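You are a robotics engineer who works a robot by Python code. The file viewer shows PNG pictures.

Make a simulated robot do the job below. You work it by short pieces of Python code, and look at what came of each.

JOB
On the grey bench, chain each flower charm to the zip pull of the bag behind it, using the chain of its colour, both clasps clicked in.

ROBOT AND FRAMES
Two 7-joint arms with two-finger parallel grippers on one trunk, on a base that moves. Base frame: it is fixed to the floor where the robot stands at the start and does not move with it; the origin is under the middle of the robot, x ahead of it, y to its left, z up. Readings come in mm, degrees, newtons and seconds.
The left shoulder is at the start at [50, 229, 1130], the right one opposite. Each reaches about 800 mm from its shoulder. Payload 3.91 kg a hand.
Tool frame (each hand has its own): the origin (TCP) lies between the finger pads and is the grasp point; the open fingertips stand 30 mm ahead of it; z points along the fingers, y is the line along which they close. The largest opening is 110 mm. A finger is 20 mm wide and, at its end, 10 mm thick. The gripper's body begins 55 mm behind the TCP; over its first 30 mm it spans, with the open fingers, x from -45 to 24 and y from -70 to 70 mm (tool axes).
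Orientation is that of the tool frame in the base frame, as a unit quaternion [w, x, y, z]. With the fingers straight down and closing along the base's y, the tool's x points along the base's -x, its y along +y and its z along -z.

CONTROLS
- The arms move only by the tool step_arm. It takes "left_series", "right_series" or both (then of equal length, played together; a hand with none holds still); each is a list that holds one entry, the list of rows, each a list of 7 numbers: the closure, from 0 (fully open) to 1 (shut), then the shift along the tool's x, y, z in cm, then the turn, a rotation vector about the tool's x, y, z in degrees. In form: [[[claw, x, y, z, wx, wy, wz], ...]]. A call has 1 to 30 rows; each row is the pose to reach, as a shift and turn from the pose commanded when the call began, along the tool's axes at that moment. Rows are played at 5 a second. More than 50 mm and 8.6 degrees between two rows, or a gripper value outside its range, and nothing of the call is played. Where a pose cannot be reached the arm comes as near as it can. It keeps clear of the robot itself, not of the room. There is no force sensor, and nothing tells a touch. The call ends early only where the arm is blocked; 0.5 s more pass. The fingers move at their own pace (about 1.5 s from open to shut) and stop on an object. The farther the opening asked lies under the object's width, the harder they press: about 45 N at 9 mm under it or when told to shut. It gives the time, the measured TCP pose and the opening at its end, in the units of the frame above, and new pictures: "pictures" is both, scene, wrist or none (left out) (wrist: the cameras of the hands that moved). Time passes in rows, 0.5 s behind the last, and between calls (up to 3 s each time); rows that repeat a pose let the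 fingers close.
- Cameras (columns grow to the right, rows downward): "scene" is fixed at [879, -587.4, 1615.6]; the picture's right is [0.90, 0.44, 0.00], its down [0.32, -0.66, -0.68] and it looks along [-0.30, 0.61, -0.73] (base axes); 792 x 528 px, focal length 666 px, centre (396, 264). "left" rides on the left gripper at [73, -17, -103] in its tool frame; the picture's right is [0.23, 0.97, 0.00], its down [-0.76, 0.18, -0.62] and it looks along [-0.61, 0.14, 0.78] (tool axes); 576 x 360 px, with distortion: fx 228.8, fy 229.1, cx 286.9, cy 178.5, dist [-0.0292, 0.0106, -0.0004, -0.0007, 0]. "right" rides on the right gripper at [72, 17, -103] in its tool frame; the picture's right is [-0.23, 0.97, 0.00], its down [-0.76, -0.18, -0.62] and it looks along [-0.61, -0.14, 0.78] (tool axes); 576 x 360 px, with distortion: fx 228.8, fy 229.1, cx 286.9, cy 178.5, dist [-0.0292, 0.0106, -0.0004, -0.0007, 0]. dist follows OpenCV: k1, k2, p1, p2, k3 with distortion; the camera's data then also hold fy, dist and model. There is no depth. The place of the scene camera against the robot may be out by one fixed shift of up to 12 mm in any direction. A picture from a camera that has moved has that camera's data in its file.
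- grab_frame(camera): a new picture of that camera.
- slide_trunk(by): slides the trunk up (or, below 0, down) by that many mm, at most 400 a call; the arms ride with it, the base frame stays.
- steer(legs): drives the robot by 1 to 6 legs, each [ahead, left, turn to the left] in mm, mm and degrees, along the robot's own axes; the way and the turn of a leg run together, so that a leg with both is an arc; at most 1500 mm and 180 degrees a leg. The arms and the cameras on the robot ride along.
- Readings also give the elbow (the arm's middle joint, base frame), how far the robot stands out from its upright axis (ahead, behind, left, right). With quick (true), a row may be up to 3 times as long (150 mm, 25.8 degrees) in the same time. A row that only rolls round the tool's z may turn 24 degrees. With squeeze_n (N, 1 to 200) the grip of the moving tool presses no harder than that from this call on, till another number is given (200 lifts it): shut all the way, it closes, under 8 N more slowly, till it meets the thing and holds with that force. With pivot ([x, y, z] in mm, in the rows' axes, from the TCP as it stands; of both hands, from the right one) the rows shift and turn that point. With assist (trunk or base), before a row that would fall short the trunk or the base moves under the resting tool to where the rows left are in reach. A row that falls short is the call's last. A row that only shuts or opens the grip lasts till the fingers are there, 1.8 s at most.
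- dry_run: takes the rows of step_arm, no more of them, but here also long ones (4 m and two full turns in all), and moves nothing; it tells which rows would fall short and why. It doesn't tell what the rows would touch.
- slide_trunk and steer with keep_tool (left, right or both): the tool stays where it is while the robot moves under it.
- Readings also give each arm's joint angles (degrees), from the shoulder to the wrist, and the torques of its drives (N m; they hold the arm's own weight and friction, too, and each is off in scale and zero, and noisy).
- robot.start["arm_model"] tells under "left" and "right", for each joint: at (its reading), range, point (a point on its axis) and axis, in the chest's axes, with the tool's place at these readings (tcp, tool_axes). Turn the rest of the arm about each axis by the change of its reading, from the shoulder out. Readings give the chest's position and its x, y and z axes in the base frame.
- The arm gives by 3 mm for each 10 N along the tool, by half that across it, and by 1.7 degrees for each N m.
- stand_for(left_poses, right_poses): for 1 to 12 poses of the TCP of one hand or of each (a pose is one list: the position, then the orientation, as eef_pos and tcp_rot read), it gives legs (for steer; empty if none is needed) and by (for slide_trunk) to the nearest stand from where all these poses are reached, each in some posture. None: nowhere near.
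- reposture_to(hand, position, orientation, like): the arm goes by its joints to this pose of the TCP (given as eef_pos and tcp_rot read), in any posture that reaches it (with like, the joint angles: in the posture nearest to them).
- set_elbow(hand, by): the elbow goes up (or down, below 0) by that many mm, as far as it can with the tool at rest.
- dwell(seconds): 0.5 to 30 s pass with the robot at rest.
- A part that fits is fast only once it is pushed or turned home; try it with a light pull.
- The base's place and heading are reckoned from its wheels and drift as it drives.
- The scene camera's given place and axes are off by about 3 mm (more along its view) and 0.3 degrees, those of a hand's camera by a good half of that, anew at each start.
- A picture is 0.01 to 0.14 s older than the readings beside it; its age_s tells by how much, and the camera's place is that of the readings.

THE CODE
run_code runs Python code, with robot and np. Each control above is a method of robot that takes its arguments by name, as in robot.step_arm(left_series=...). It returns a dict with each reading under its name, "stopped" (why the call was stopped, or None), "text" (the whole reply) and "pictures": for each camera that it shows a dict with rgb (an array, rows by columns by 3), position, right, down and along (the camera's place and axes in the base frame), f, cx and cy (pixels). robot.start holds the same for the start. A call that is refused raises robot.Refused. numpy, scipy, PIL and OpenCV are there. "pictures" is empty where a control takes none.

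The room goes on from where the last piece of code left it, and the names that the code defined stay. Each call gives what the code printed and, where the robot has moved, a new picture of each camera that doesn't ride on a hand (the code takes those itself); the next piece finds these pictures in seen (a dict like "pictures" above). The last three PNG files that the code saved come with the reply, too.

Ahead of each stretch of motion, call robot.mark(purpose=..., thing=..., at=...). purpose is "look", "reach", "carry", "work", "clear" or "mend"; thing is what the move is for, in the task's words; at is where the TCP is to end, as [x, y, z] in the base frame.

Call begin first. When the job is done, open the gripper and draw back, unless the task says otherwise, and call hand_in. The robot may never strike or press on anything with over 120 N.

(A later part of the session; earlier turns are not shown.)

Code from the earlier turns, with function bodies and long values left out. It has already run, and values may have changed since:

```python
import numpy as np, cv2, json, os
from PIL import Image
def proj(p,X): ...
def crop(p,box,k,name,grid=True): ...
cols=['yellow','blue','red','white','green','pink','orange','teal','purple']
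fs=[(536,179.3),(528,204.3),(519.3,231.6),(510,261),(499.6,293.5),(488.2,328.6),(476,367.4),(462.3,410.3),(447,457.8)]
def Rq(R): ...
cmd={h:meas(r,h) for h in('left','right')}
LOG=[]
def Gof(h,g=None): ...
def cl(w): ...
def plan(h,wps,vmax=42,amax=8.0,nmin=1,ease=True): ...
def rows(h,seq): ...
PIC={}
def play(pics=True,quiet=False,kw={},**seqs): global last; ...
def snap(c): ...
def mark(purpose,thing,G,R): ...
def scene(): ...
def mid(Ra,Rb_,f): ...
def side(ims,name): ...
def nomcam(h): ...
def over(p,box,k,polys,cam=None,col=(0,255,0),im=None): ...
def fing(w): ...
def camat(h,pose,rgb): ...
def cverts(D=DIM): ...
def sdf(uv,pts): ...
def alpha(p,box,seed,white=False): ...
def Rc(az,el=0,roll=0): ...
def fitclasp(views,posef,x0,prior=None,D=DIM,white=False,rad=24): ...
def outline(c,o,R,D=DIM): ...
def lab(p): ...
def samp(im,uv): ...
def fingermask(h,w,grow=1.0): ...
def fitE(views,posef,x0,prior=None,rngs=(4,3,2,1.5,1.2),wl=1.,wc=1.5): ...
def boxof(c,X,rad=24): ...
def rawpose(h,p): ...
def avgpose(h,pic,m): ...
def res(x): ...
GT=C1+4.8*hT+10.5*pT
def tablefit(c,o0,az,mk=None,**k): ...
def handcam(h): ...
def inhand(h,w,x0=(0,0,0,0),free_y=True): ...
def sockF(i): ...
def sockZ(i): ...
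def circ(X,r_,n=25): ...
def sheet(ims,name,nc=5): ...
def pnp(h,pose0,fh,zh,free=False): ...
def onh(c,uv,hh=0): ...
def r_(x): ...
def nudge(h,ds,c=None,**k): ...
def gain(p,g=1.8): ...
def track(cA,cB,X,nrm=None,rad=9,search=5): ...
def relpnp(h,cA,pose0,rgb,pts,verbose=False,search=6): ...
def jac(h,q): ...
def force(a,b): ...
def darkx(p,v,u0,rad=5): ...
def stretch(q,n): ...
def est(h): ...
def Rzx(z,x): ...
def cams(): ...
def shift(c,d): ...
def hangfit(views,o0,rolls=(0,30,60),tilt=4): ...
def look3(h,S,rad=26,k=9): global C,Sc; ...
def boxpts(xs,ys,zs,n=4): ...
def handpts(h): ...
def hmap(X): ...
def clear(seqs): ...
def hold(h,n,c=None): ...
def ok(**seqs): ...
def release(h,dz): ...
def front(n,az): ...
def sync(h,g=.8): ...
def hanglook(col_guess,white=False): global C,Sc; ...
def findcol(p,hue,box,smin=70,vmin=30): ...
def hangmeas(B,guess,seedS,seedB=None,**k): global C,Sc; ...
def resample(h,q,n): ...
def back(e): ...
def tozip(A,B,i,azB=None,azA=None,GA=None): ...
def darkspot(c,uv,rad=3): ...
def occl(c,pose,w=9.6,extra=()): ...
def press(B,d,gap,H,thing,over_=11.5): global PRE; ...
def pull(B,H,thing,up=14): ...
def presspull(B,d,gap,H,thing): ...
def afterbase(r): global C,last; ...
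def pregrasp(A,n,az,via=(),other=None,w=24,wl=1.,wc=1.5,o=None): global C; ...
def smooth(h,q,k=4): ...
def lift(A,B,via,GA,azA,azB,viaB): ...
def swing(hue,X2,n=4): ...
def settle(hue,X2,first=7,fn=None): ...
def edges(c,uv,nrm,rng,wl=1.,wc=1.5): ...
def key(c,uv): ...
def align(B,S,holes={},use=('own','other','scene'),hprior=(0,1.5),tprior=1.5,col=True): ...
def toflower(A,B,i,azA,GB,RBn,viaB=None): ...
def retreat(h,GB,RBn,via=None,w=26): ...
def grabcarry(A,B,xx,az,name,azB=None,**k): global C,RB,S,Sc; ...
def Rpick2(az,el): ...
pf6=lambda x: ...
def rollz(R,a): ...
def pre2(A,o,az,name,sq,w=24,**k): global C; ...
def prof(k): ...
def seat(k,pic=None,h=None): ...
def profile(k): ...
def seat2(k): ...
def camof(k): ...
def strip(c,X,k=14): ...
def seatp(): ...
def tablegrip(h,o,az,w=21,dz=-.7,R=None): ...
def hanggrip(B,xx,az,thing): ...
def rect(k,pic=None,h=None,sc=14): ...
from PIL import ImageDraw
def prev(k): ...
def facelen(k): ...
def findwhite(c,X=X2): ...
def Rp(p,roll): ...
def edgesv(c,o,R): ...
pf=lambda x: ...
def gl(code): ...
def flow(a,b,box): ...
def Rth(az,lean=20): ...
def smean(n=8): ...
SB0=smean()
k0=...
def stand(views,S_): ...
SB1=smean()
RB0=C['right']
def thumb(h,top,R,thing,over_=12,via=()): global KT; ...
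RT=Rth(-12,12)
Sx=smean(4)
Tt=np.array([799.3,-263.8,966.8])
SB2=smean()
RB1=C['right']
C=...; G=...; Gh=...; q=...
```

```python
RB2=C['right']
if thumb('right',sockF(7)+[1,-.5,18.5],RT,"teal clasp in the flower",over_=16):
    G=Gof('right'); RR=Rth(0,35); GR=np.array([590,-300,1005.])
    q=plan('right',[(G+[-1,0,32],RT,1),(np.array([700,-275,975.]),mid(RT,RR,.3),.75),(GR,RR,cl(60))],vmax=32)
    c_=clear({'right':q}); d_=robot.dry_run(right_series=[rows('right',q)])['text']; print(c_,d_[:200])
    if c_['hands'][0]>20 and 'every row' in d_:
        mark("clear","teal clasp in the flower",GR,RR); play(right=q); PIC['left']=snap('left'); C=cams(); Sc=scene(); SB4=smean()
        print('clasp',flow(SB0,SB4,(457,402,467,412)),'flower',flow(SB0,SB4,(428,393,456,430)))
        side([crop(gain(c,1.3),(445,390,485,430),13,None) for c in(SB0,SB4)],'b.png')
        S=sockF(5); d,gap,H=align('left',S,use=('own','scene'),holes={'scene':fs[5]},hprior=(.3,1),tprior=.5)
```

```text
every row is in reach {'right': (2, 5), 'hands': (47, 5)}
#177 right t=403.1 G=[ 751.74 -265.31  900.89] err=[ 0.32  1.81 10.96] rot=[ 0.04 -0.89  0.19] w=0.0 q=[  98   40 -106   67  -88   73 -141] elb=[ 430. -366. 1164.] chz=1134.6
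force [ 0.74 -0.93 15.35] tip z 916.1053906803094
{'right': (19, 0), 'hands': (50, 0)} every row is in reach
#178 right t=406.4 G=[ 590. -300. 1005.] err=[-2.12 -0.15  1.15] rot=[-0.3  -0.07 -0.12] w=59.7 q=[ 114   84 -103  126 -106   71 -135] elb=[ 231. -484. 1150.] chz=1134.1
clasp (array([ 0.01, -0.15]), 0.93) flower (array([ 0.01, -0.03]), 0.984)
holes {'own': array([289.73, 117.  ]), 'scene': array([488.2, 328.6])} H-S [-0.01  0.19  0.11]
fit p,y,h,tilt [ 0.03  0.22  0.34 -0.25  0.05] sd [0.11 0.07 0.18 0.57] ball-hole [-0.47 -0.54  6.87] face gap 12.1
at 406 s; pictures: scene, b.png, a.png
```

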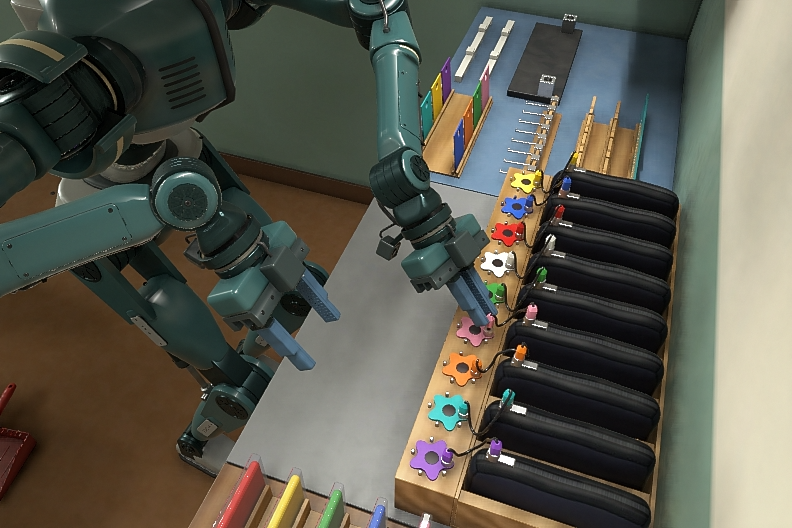

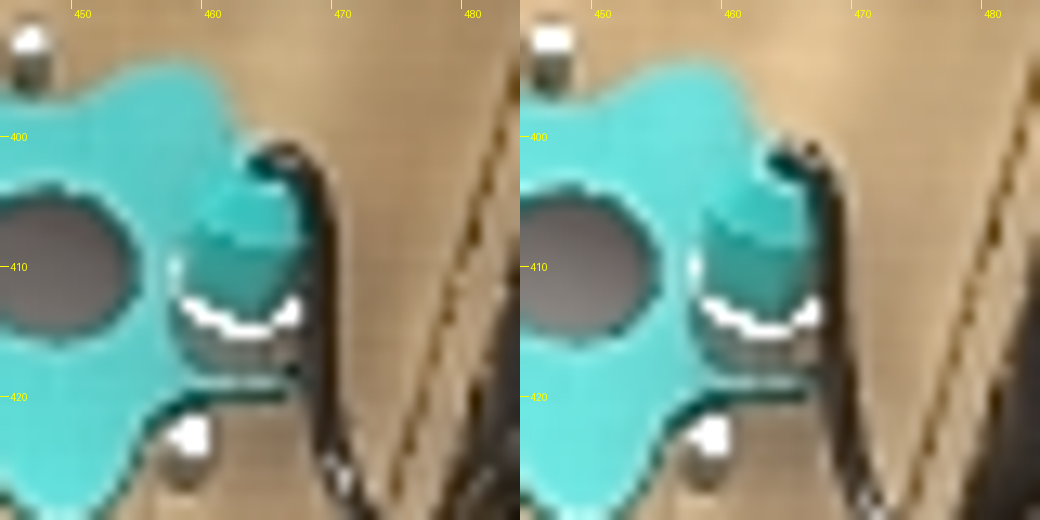

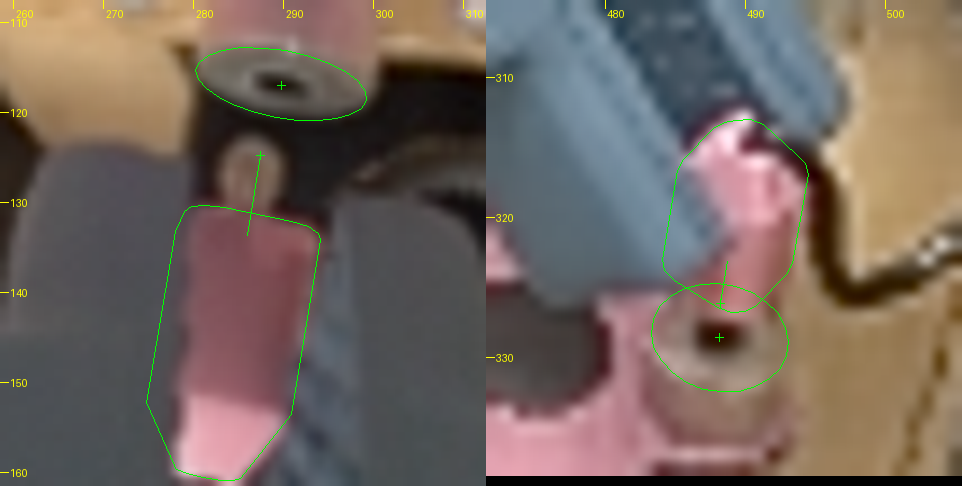

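```python
e=presspull('left',d+[.1,.25,0],gap,H,"pink clasp into the flower"); seatp(); print(facelen(k0))
side([rect(k) for k in(k0,len(LOG)-2,len(LOG)-1,120)],'b.png')
```

```text
#179 left t=408.1 G=[ 750.88 -132.69  888.73] err=[-0.78 -0.47 10.42] rot=[-0.37 -0.98  0.52] w=9.6 q=[  91  -13 -109   58 -123   49 -110] elb=[ 483.  190. 1132.] chz=1134.6
force [-8.28  4.45 23.32] face-hole [-0.12 -0.05 -0.42]
#180 left t=409.2 G=[ 750.88 -132.69  902.73] err=[-0.64 -0.19  0.22] rot=[-0.09 -0.04  0.41] w=9.6 q=[  92  -13 -109   58 -121   50 -111] elb=[ 482.  192. 1136.] chz=1134.1
force [ 0.13  0.12 -0.72] face-hole [-0.29  0.2   2.63]
seat [(1.98, -12.26, 14.24), (2.06, -12.24, 14.31)]
14.04
at 409 s; pictures: scene, a.png, b.png
```

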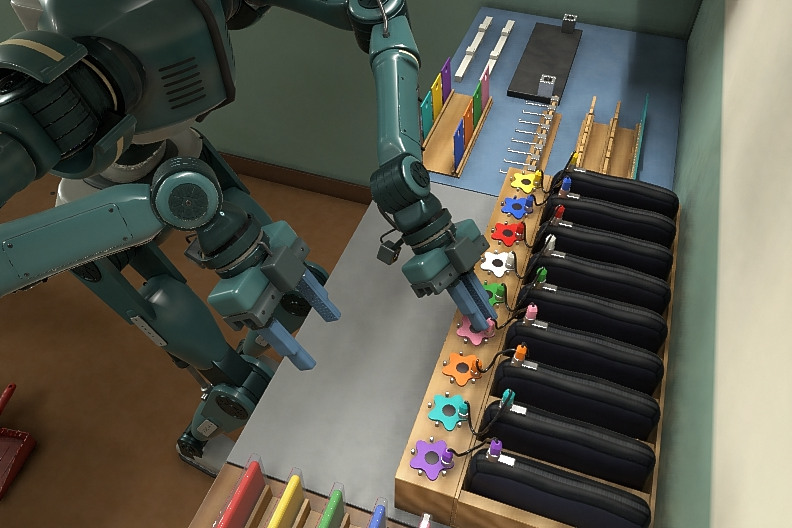

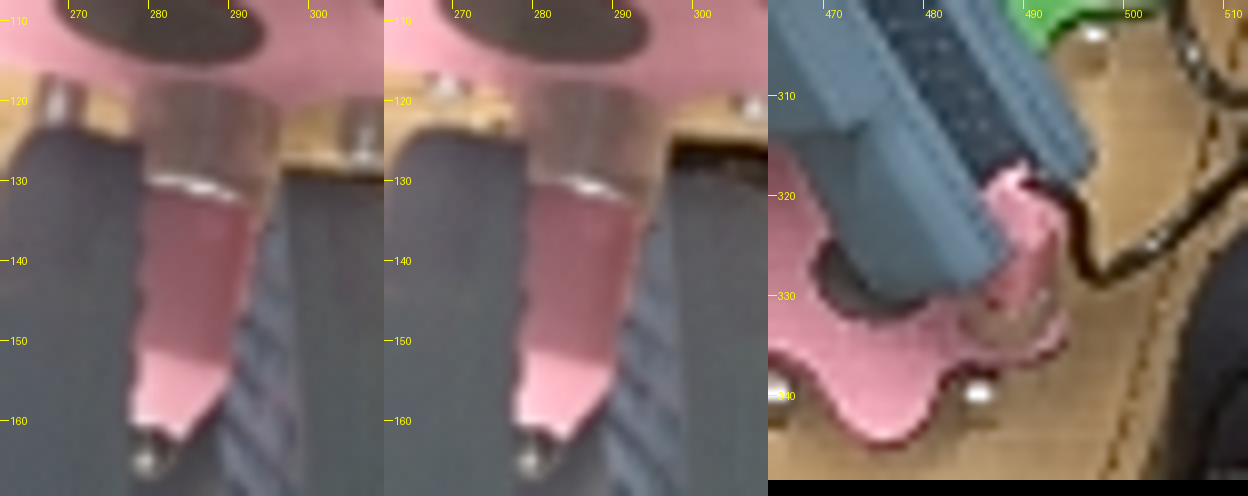

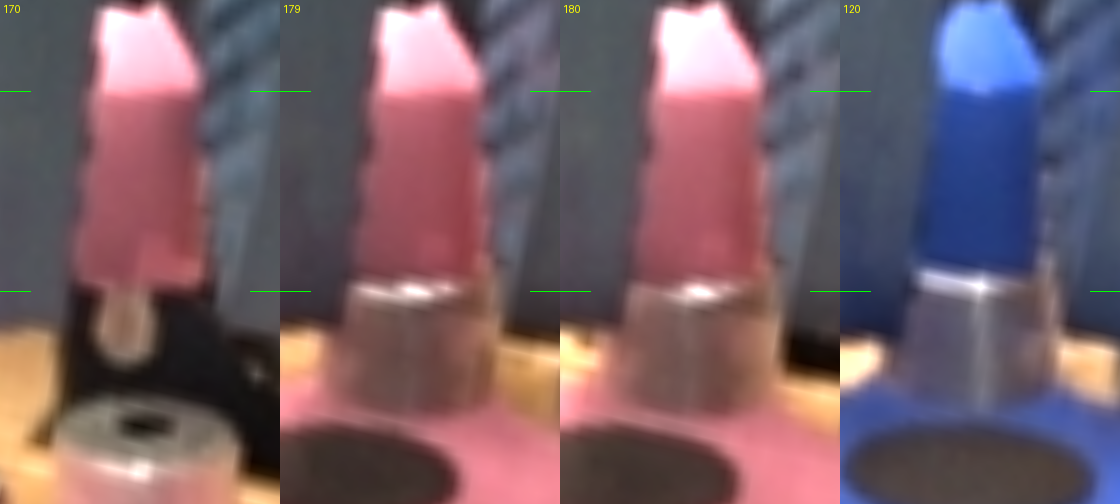

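```python
mark("clear","pink clasp on the flower",H+[0,0,2],cmd['left'][1]); release('left',-2.5); PIC['left']=snap('left'); LOG[-1]['pic']=PIC['left']
SB5=smean(); G=Gof('left');R=cmd['left'][1]; RTL=Rth(8,14); Tr=sockZ(2)+[.7,1,19]; Gh=Tr+[0,0,22]+4*RTL[:,2]
q=plan('left',[(G-R[:,2]*20+[0,0,3],R,cl(21)),(np.array([728,-95,960.]),mid(R,RTL,.3),cl(18)),(np.array([765,10,1000.]),mid(R,RTL,.85),cl(4)),(Gh,RTL,1)],vmax=30)
if ok(left=q):
    mark("reach","red clasp in the zip pull",Gh,RTL); play(left=q); C=cams(); LB1=C['left']
    side([over(gain(C['left'],1.4),boxof(C['left'],sockZ(2)+[0,0,8],30),9,outline(C['left'],sockZ(2),Rp([0,0,-1],-20))),over(gain(SB5,1.4),boxof(SB5,sockZ(2)+[0,0,8],16),14,outline(SB5,sockZ(2),Rp([0,0,-1],-20))),over(gain(SB5,1.4),boxof(SB5,sockZ(0)+[0,0,8],16),14,outline(SB5,sockZ(0),Rp([0,0,-1],-12)))],'a.png')
```

```text
{'left': 11} every row is in reach {'left': (33, 0), 'hands': (133, 1)}
#182 left t=412.8 G=[802.14  64.19 984.82] err=[-1.55 -0.16 -0.24] rot=[0.1  0.21 0.42] w=0.1 q=[  98  -15  -96   13  -90   84 -144] elb=[ 478.  179. 1170.] chz=1134.2
at 413 s; pictures: scene, a.png
```

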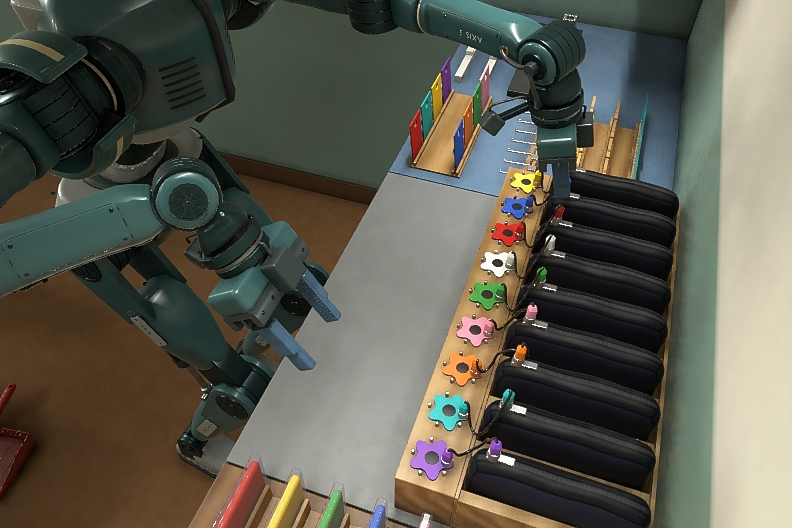

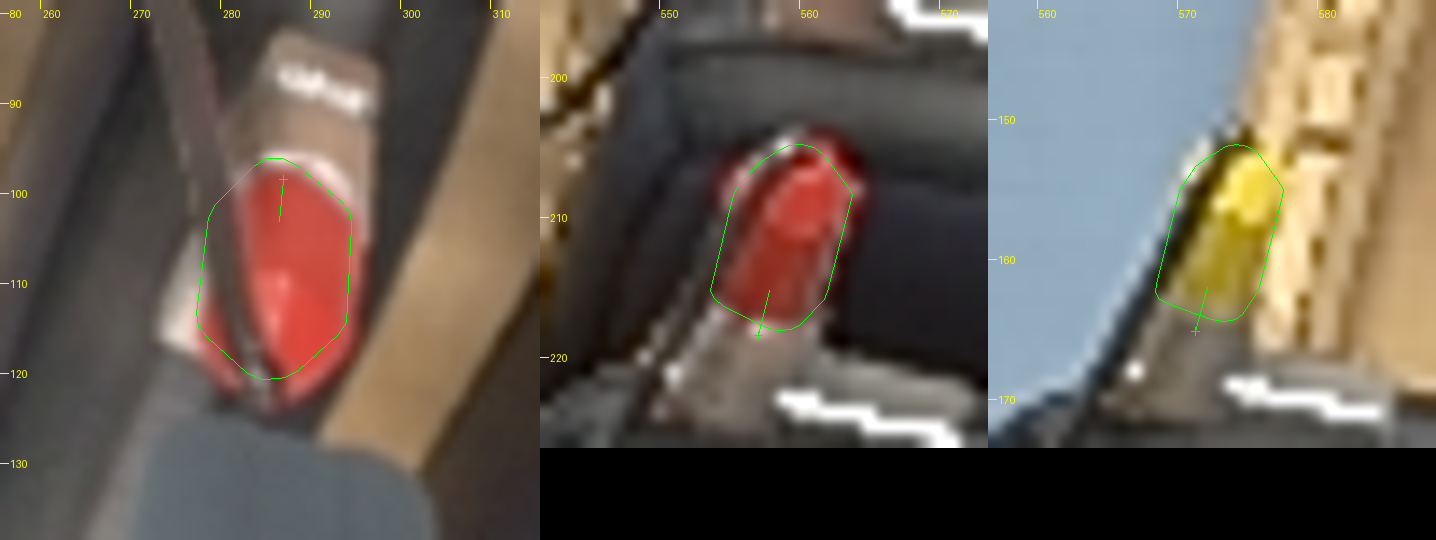

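```python
Gh0=Gof('left').copy()
if thumb('left',Tr+[.6,0,0],RTL,"red clasp in the zip pull",over_=16):
    mark("clear","red clasp in the zip pull",Gh0,RTL); play(left=plan('left',[(Gh0,RTL,1)],vmax=20)); C=cams(); LB2=C['left']
    print('slider',flow(LB1,LB2,(282,82,300,94)),'top',flow(LB1,LB2,(284,112,297,123)))
    side([crop(gain(c,1.4),(265,78,305,130),12,None) for c in(LB1,LB2)],'a.png')
```

```text
every row is in reach {'left': (6, 5), 'hands': (276, 3)}
#183 left t=414.3 G=[802.74  64.19 950.32] err=[-4.19 -0.43 10.46] rot=[-0.01 -0.94  0.52] w=0.1 q=[  96  -10  -96   22  -91   81 -138] elb=[ 483.  202. 1160.] chz=1134.0
force [-3.76  1.01 23.81] tip z 965.0822741480267
#184 left t=415.9 G=[802.14  64.19 984.82] err=[-1.54 -0.06  0.86] rot=[ 0.02 -0.02  0.18] w=0.1 q=[  98  -14  -95   14  -90   84 -143] elb=[ 475.  182. 1173.] chz=1134.3
Traceback (most recent call last):
  File "code174", line 4, in <module>
    print('slider',flow(LB1,LB2,(282,82,300,94)),'top',flow(LB1,LB2,(284,112,297,123)))
                                                       ~~~~^^^^^^^^^^^^^^^^^^^^^^^^^^^
  File "code160", line 4, in flow
    W=np.array([[1,0,x0],[0,1,y0]],np.float32); cc,W=cv2.findTransformECC(A[y0:y1,x0:x1],B,W,cv2.MOTION_TRANSLATION,(3,100,1e-5),None,1); return np.round(W[:,2]-[x0,y0],2),round(cc,3)
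                                                     ~~~~~~~~~~~~~~~~~~~~^^^^^^^^^^^^^^^^^^^^^^^^^^^^^^^^^^^^^^^^^^^^^^^^^^^^^^^^^^^^^^^
cv2.error: OpenCV(4.12.0) /io/opencv/modules/video/src/ecc.cpp:589: error: (-7:Iterations do not converge) The algorithm stopped before its convergence. The correlation is going to be minimized. Images may be uncorrelated or non-overlapped in function 'findTransformECC'
at 416 s; pictures: scene
```

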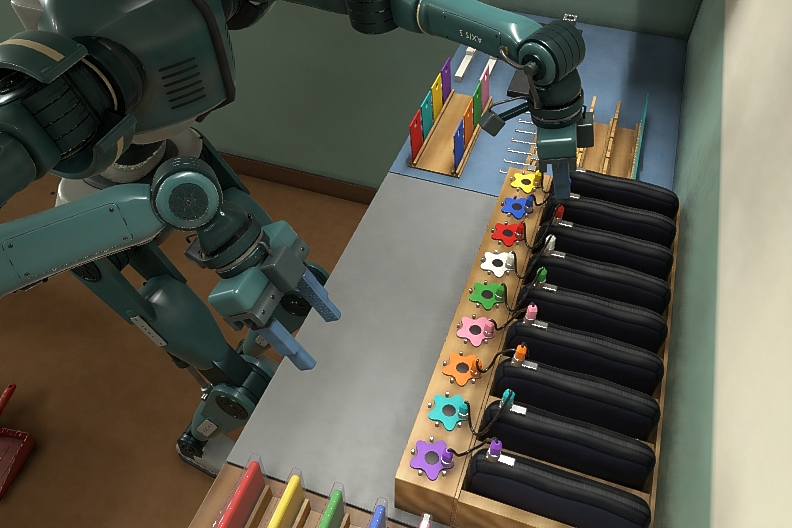

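```python
SB6=smean()
side([crop(gain(c,1.4),(265,78,305,130),12,None) for c in(LB1,LB2)]+[crop(gain(LOG[183]['pic'],1.4),(265,85,305,137),12,None)],'a.png')
side([crop(gain(c,1.4),(545,198,575,230),18,None) for c in(SB5,SB6)],'b.png')
```

```text
at 416 s; pictures: a.png, b.png
```

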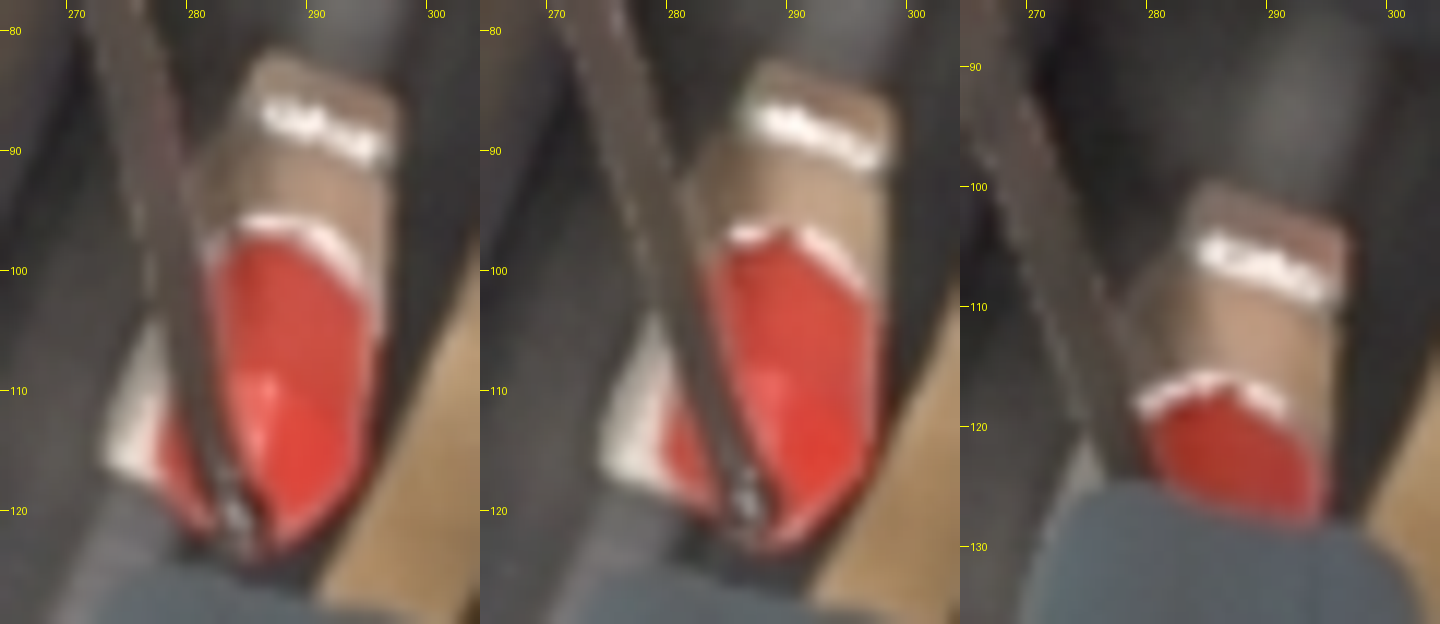

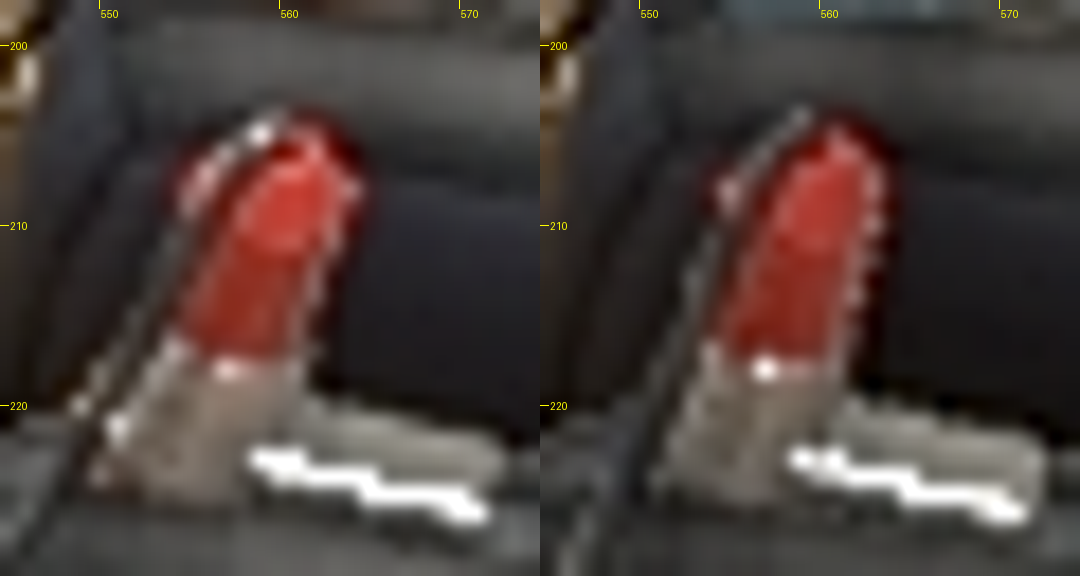

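```python
Ty=sockZ(0)+[.8,1.2,19]; Gh=Ty+[0,0,22]+4*RTL[:,2]; G=Gof('left')
q=plan('left',[((G+Gh)/2+[0,0,8],RTL,1),(Gh,RTL,1)],vmax=30)
if ok(left=q):
    mark("reach","yellow clasp in the zip pull",Gh,RTL); play(left=q); C=cams(); LB3=C['left']
    over(gain(C['left'],1.4),boxof(C['left'],sockZ(0)+[0,0,8],30),9,outline(C['left'],sockZ(0),Rp([0,0,-1],-12))).save('a.png')
    Image.fromarray(gain(LB3,1.4)['rgb']).resize((1152,720)).save('b.png')
```

```text
{'left': 6} every row is in reach {'left': (41, 5), 'hands': (292, 0)}
#185 left t=417.6 G=[802.62 195.55 984.82] err=[-2.84 -1.53  1.96] rot=[ 0.02 -0.13  0.18] w=0.1 q=[  99   14  -96   47  -90   83 -138] elb=[ 489.  333. 1181.] chz=1134.4
at 418 s; pictures: scene, a.png, b.png
```

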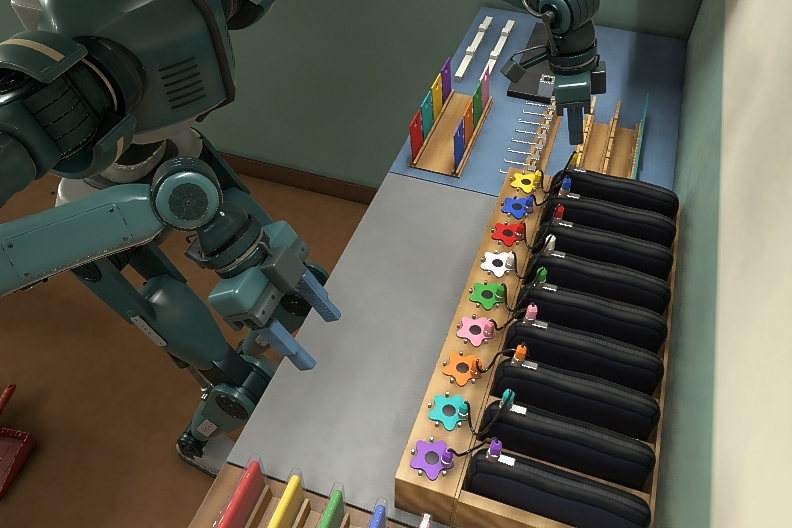

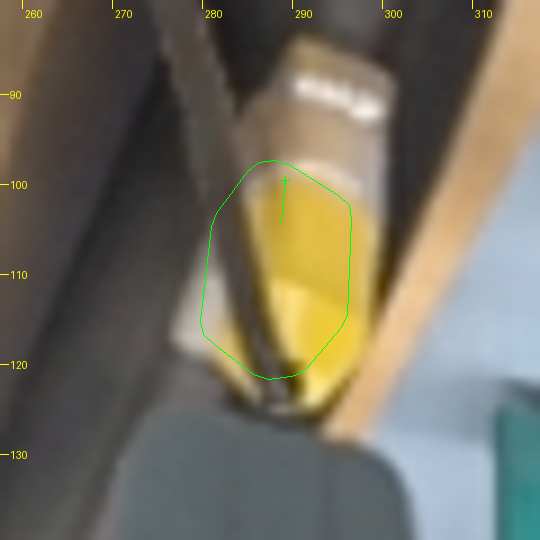

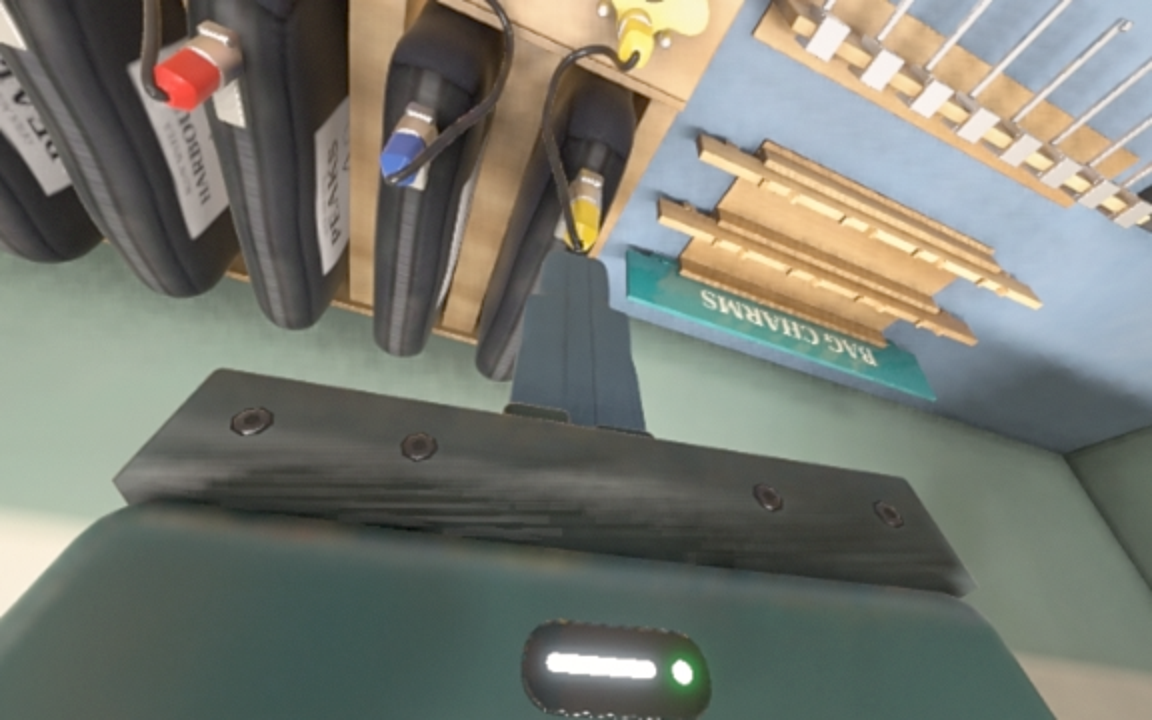

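```python
Gh0=Gof('left').copy()
if thumb('left',Ty+[2.5,1.3,0],RTL,"yellow clasp in the zip pull",over_=16):
    kp=len(LOG)-1
    mark("clear","yellow clasp in the zip pull",Gh0,RTL); play(left=plan('left',[(Gh0+[1,.5,0],RTL,1)],vmax=20)); C=cams(); LB4=C['left']
    side([crop(gain(c,1.2),(268,78,308,130),12,None) for c in(LB3,LB4)]+[crop(gain(LOG[kp]['pic'],1.2),(265,85,305,137),12,None)],'a.png')
side([crop(gain(RB0,1.5),(262,78,302,130),10,None),crop(gain(LOG[173]['pic'],1.5),(262,88,302,140),10,None),crop(gain(RB1,1.5),boxof(RB1,sockZ(8)+[0,0,6],26),10,None)],'b.png')
side([crop(gain(RB1,1.5),(262,78,302,130),10,None),crop(gain(LOG[175]['pic'],1.5),(262,88,302,140),10,None),crop(gain(RB2,1.5),(262,78,302,130),10,None),crop(gain(LOG[177]['pic'],1.5),(262,88,302,140),10,None)],'c.png')
```

```text
every row is in reach {'left': (1, 5), 'hands': (402, 3)}
#186 left t=419.1 G=[805.12 196.85 950.32] err=[-4.05 -2.17 12.06] rot=[-0.   -0.72  0.41] w=0.1 q=[  97   15  -96   48  -92   80 -137] elb=[ 487.  339. 1168.] chz=1134.7
force [-4.51  0.55 22.32] tip z 965.7121095950592
#187 left t=420.4 G=[803.62 196.05 984.82] err=[-3.02 -1.92  0.06] rot=[-0.01 -0.25  0.4 ] w=0.1 q=[  99   14  -96   46  -90   83 -139] elb=[ 487.  332. 1181.] chz=1134.9
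at 420 s; pictures: scene, a.png, b.png, c.png
```

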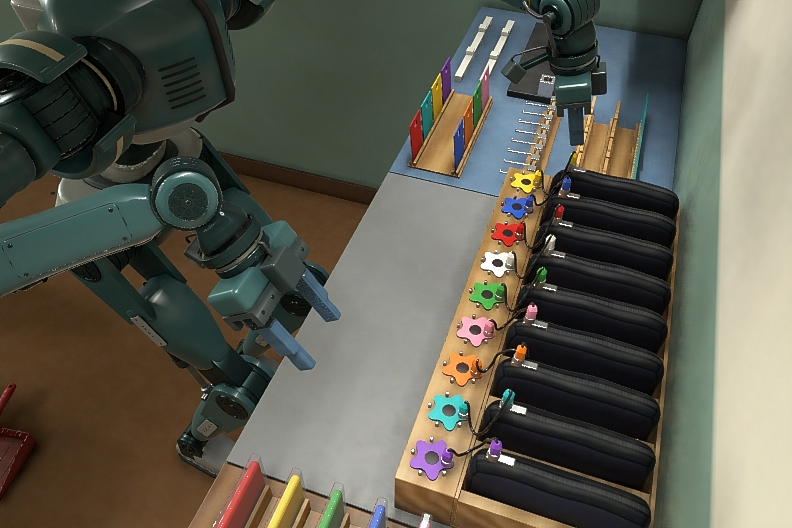

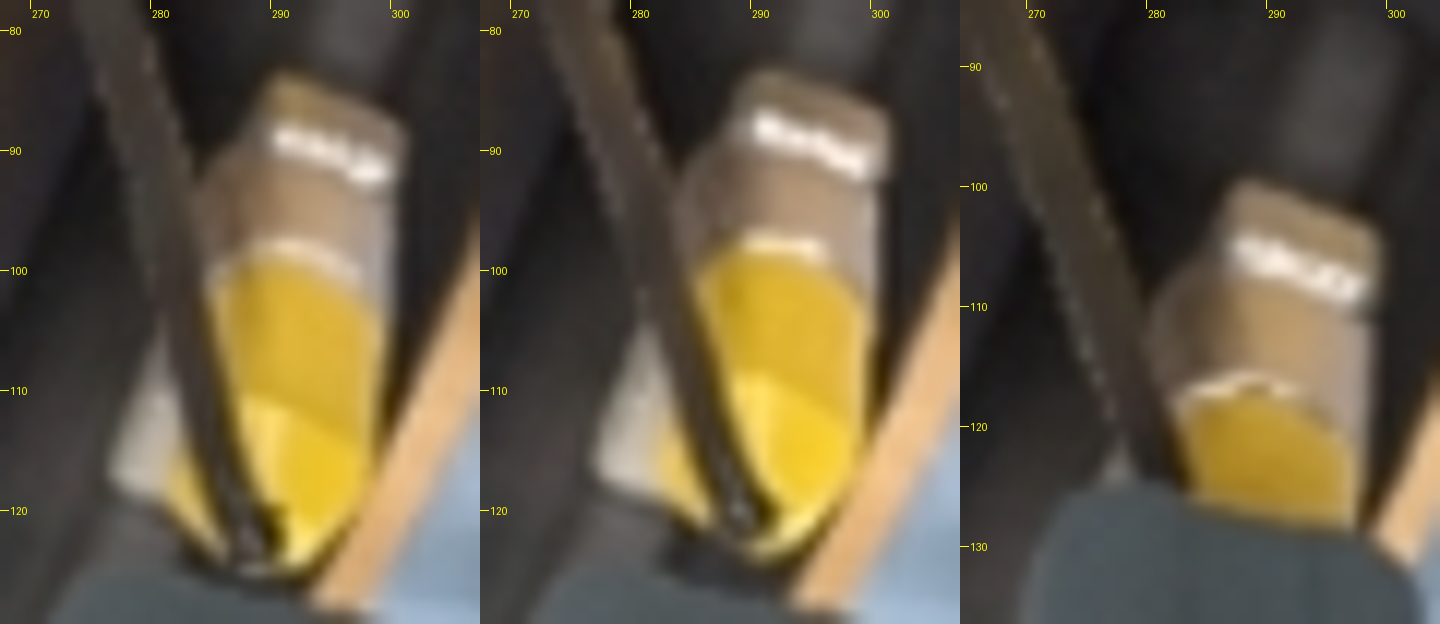

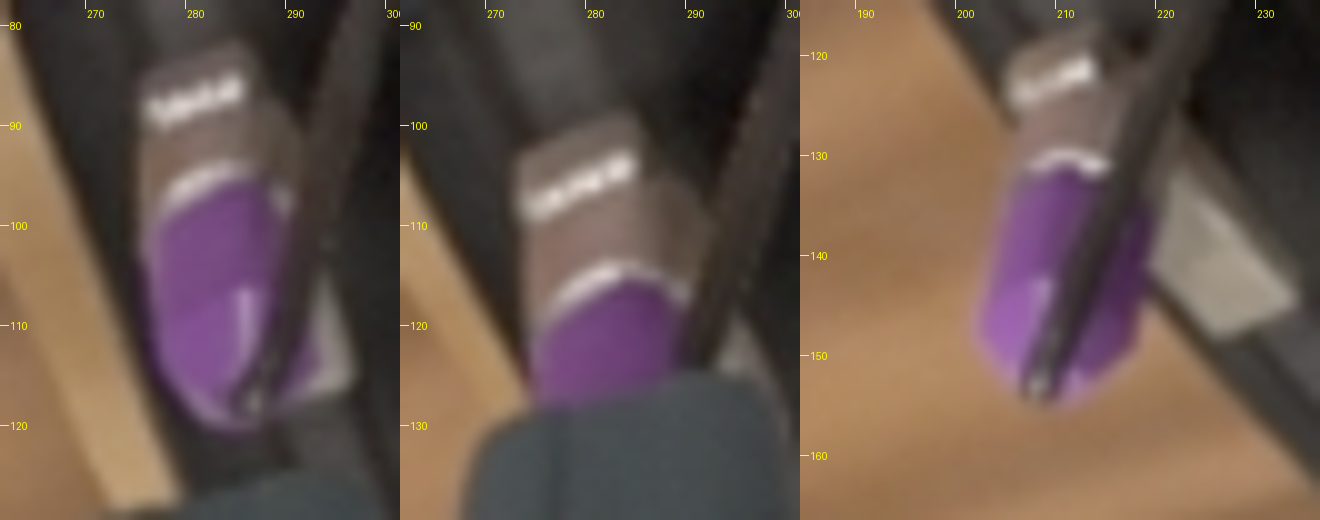

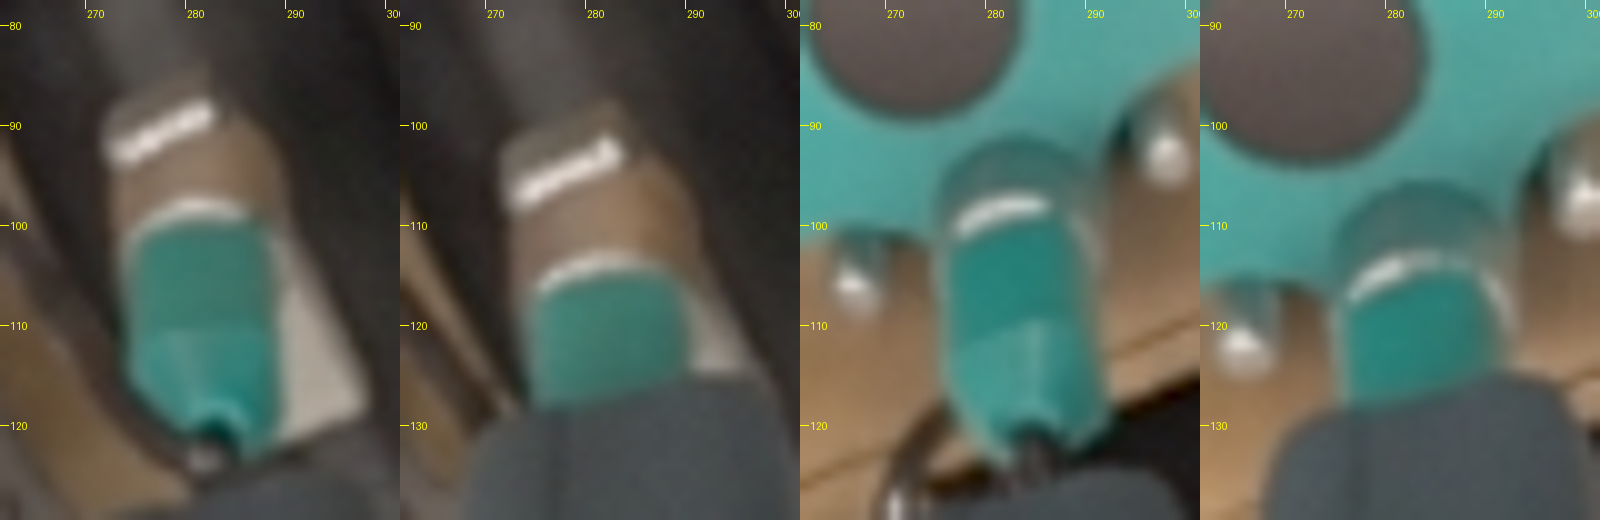

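```python
def zc(c,i,r=24,fl=False,g=1.5):
    X=(sockF(i) if fl else sockZ(i))+[0,0,4]; b=boxof(c,X,r); im=crop(gain(c,g),b,int(400/(b[2]-b[0])),None); ImageDraw.Draw(im).text((5,im.height-14),cols[i]+(' F' if fl else ' Z'),fill=(255,255,255)); return im
LR=cams()['left']
side([zc(LB2,1),zc(LB4,1),zc(LB2,3),zc(LB4,2,g=1.2)],'a.png')
side([zc(RB1,6),zc(RB1,5),zc(RB2,6),zc(RB2,7)],'b.png')
L181=camat('left',avgpose('left',LOG[181]['pic'],LOG[181]['meas']),LOG[181]['pic']['rgb'])
R178=cams()['right']
Image.fromarray(gain(R178,1.3)['rgb']).resize((1152,720)).save('c.png')
```

```text
at 420 s; pictures: a.png, b.png, c.png
```

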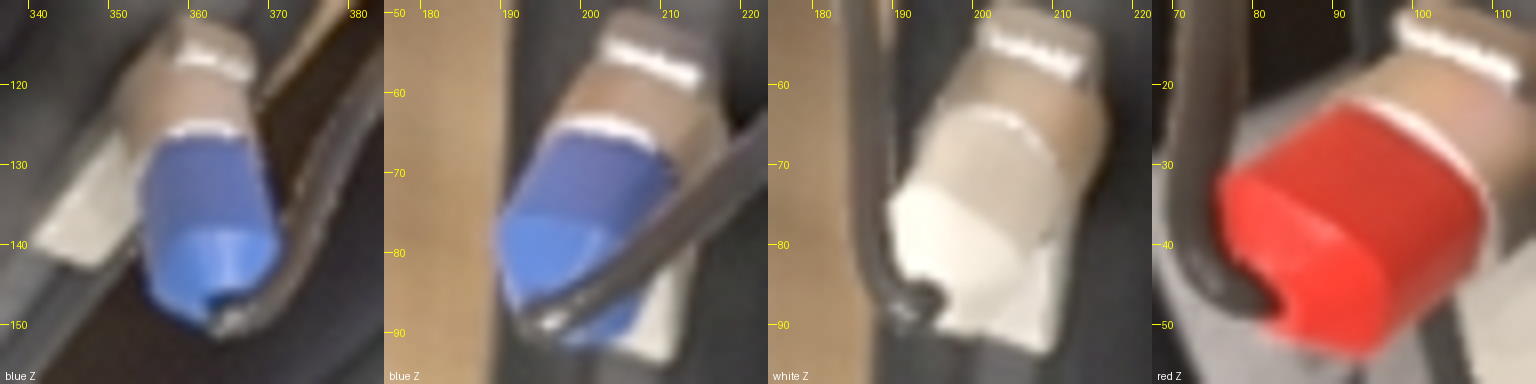

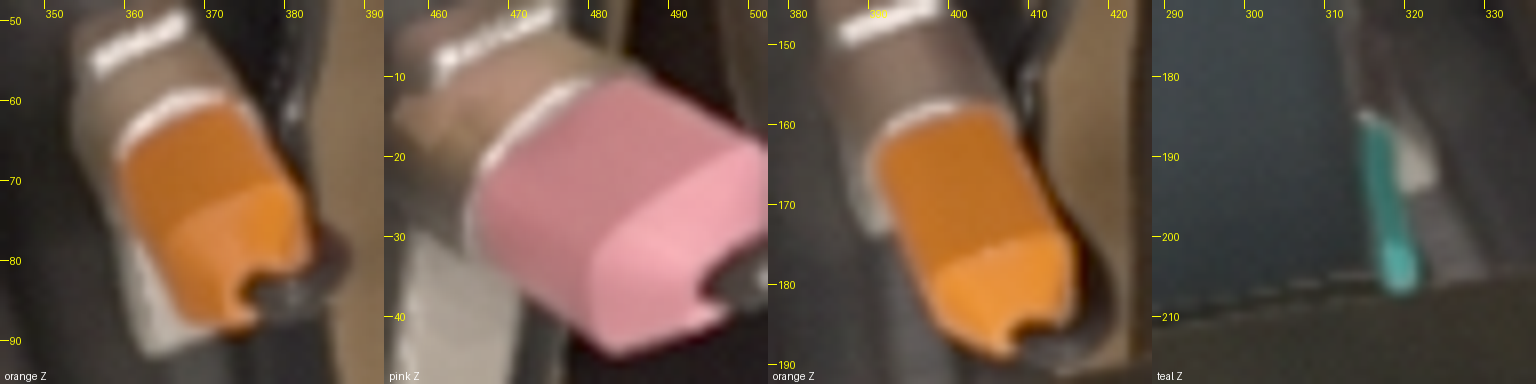

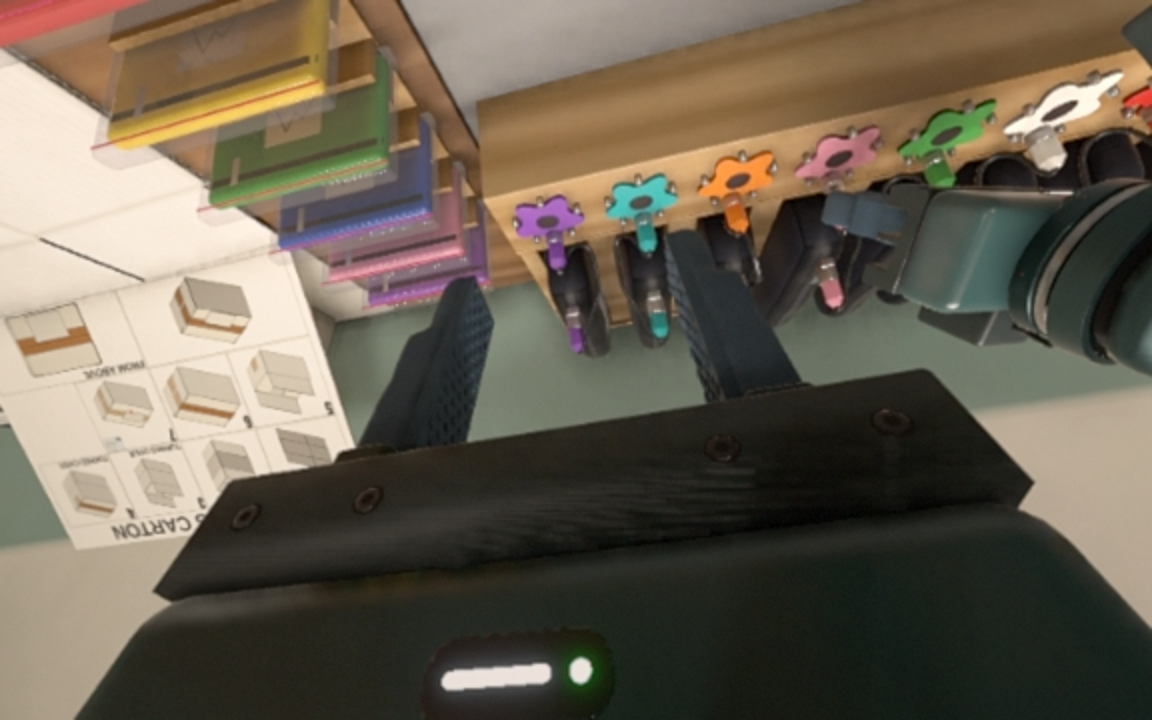

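```python
def prof(c,i,azf,Hs=None):
    "colour along a vertical line through the middle of the clasp's flat that faces azf, in mm above the socket top"
    S_=sockZ(i); n=np.array([-np.cos(np.radians(azf)),-np.sin(np.radians(azf)),0]); s=np.cross([0,0,1],n); t=np.arange(-16,20,.05)
    V=np.mean([samp(c['rgb'].astype(float),proj(c,S_+5.1*n+y*s+np.outer(t,[0,0,1]))) for y in(-1,0,1)],0); return t,V
def strip2(c,i,azf,sc=14):
    S_=sockZ(i); n=np.array([-np.cos(np.radians(azf)),-np.sin(np.radians(azf)),0]); s=np.cross([0,0,1],n)
    T,Y=np.meshgrid(np.arange(22,-18,-1/sc),np.arange(-10,10,1/sc),indexing='ij'); X=S_+5.1*n+Y.reshape(-1,1)*s+T.reshape(-1,1)*np.array([0,0,1.])
    V=samp(c['rgb'].astype(float),proj(c,X)).reshape(T.shape+(3,)); I=Image.fromarray(np.clip(V*1.3,0,255).astype(np.uint8)); D=ImageDraw.Draw(I)
    for z in range(-16,22,2): D.line([(0,(22-z)*sc),(12 if z%10 else 24,(22-z)*sc)],fill=(0,255,0))
    v=c['position']-S_; D.text((30,3),f"{cols[i]} az{np.degrees(np.arctan2(-v[1],-v[0])):.0f} el{np.degrees(np.arctan2(v[2],np.hypot(*v[:2]))):.0f}",fill=(255,255,0)); return I
side([strip2(LB4,2,-25),strip2(RB1,5,25),strip2(LB4,1,-10),strip2(RB1,6,10),strip2(LB2,3,-20),strip2(LB4,0,0)],'a.png')
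```

```text
at 420 s; pictures: a.png
```

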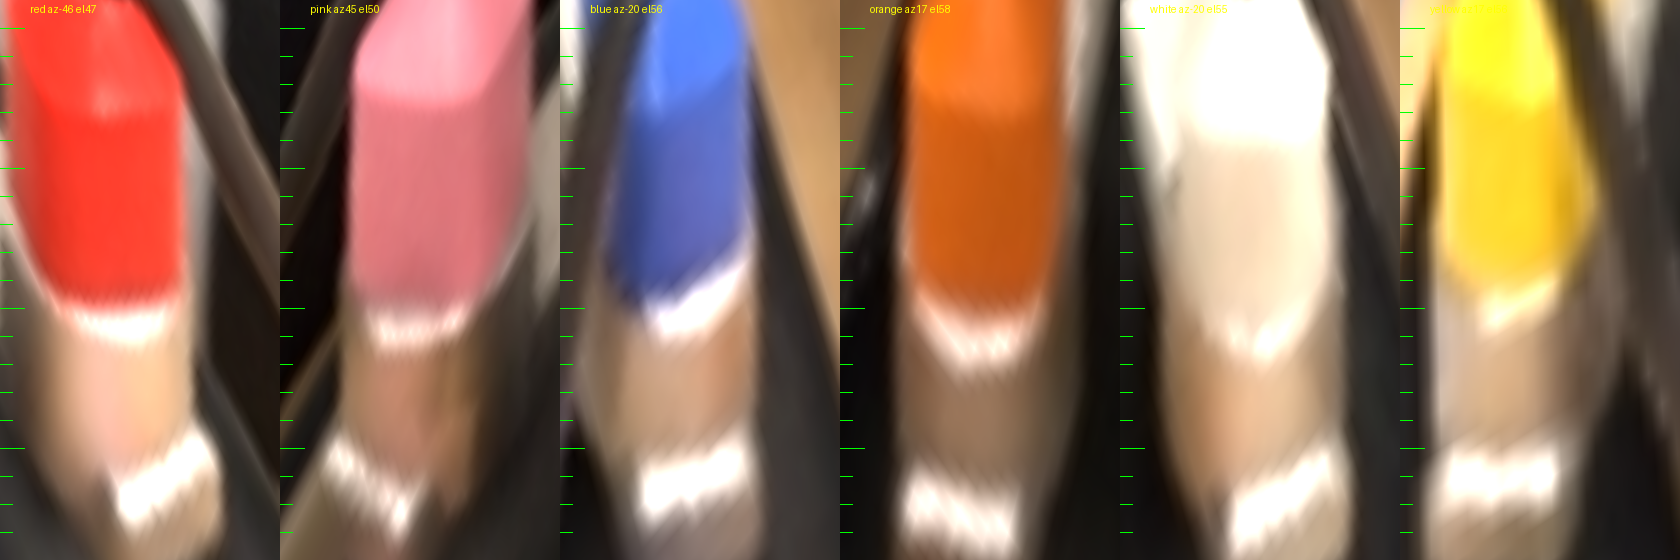

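```python
def azv(c,i): v=c['position']-sockZ(i); return np.degrees(np.arctan2(-v[1],-v[0]))
side([strip2(c,i,azv(c,i)) for c,i in((RB0,8),(RB1,8),(RB0,7),(RB1,7),(RB1,6),(RB0,6))],'a.png')
side([strip2(c,i,azv(c,i)) for c,i in((LB1,2),(LB2,2),(LB3,0),(LB4,0),(LB4,1),(RB1,5))],'b.png')
side([strip2(c,i,azv(c,i)) for c,i in((RB2,6),(RB2,8),(RB2,5),(LB2,4),(LB2,3),(LB2,1))],'c.png')
```

```text
at 420 s; pictures: a.png, b.png, c.png
```

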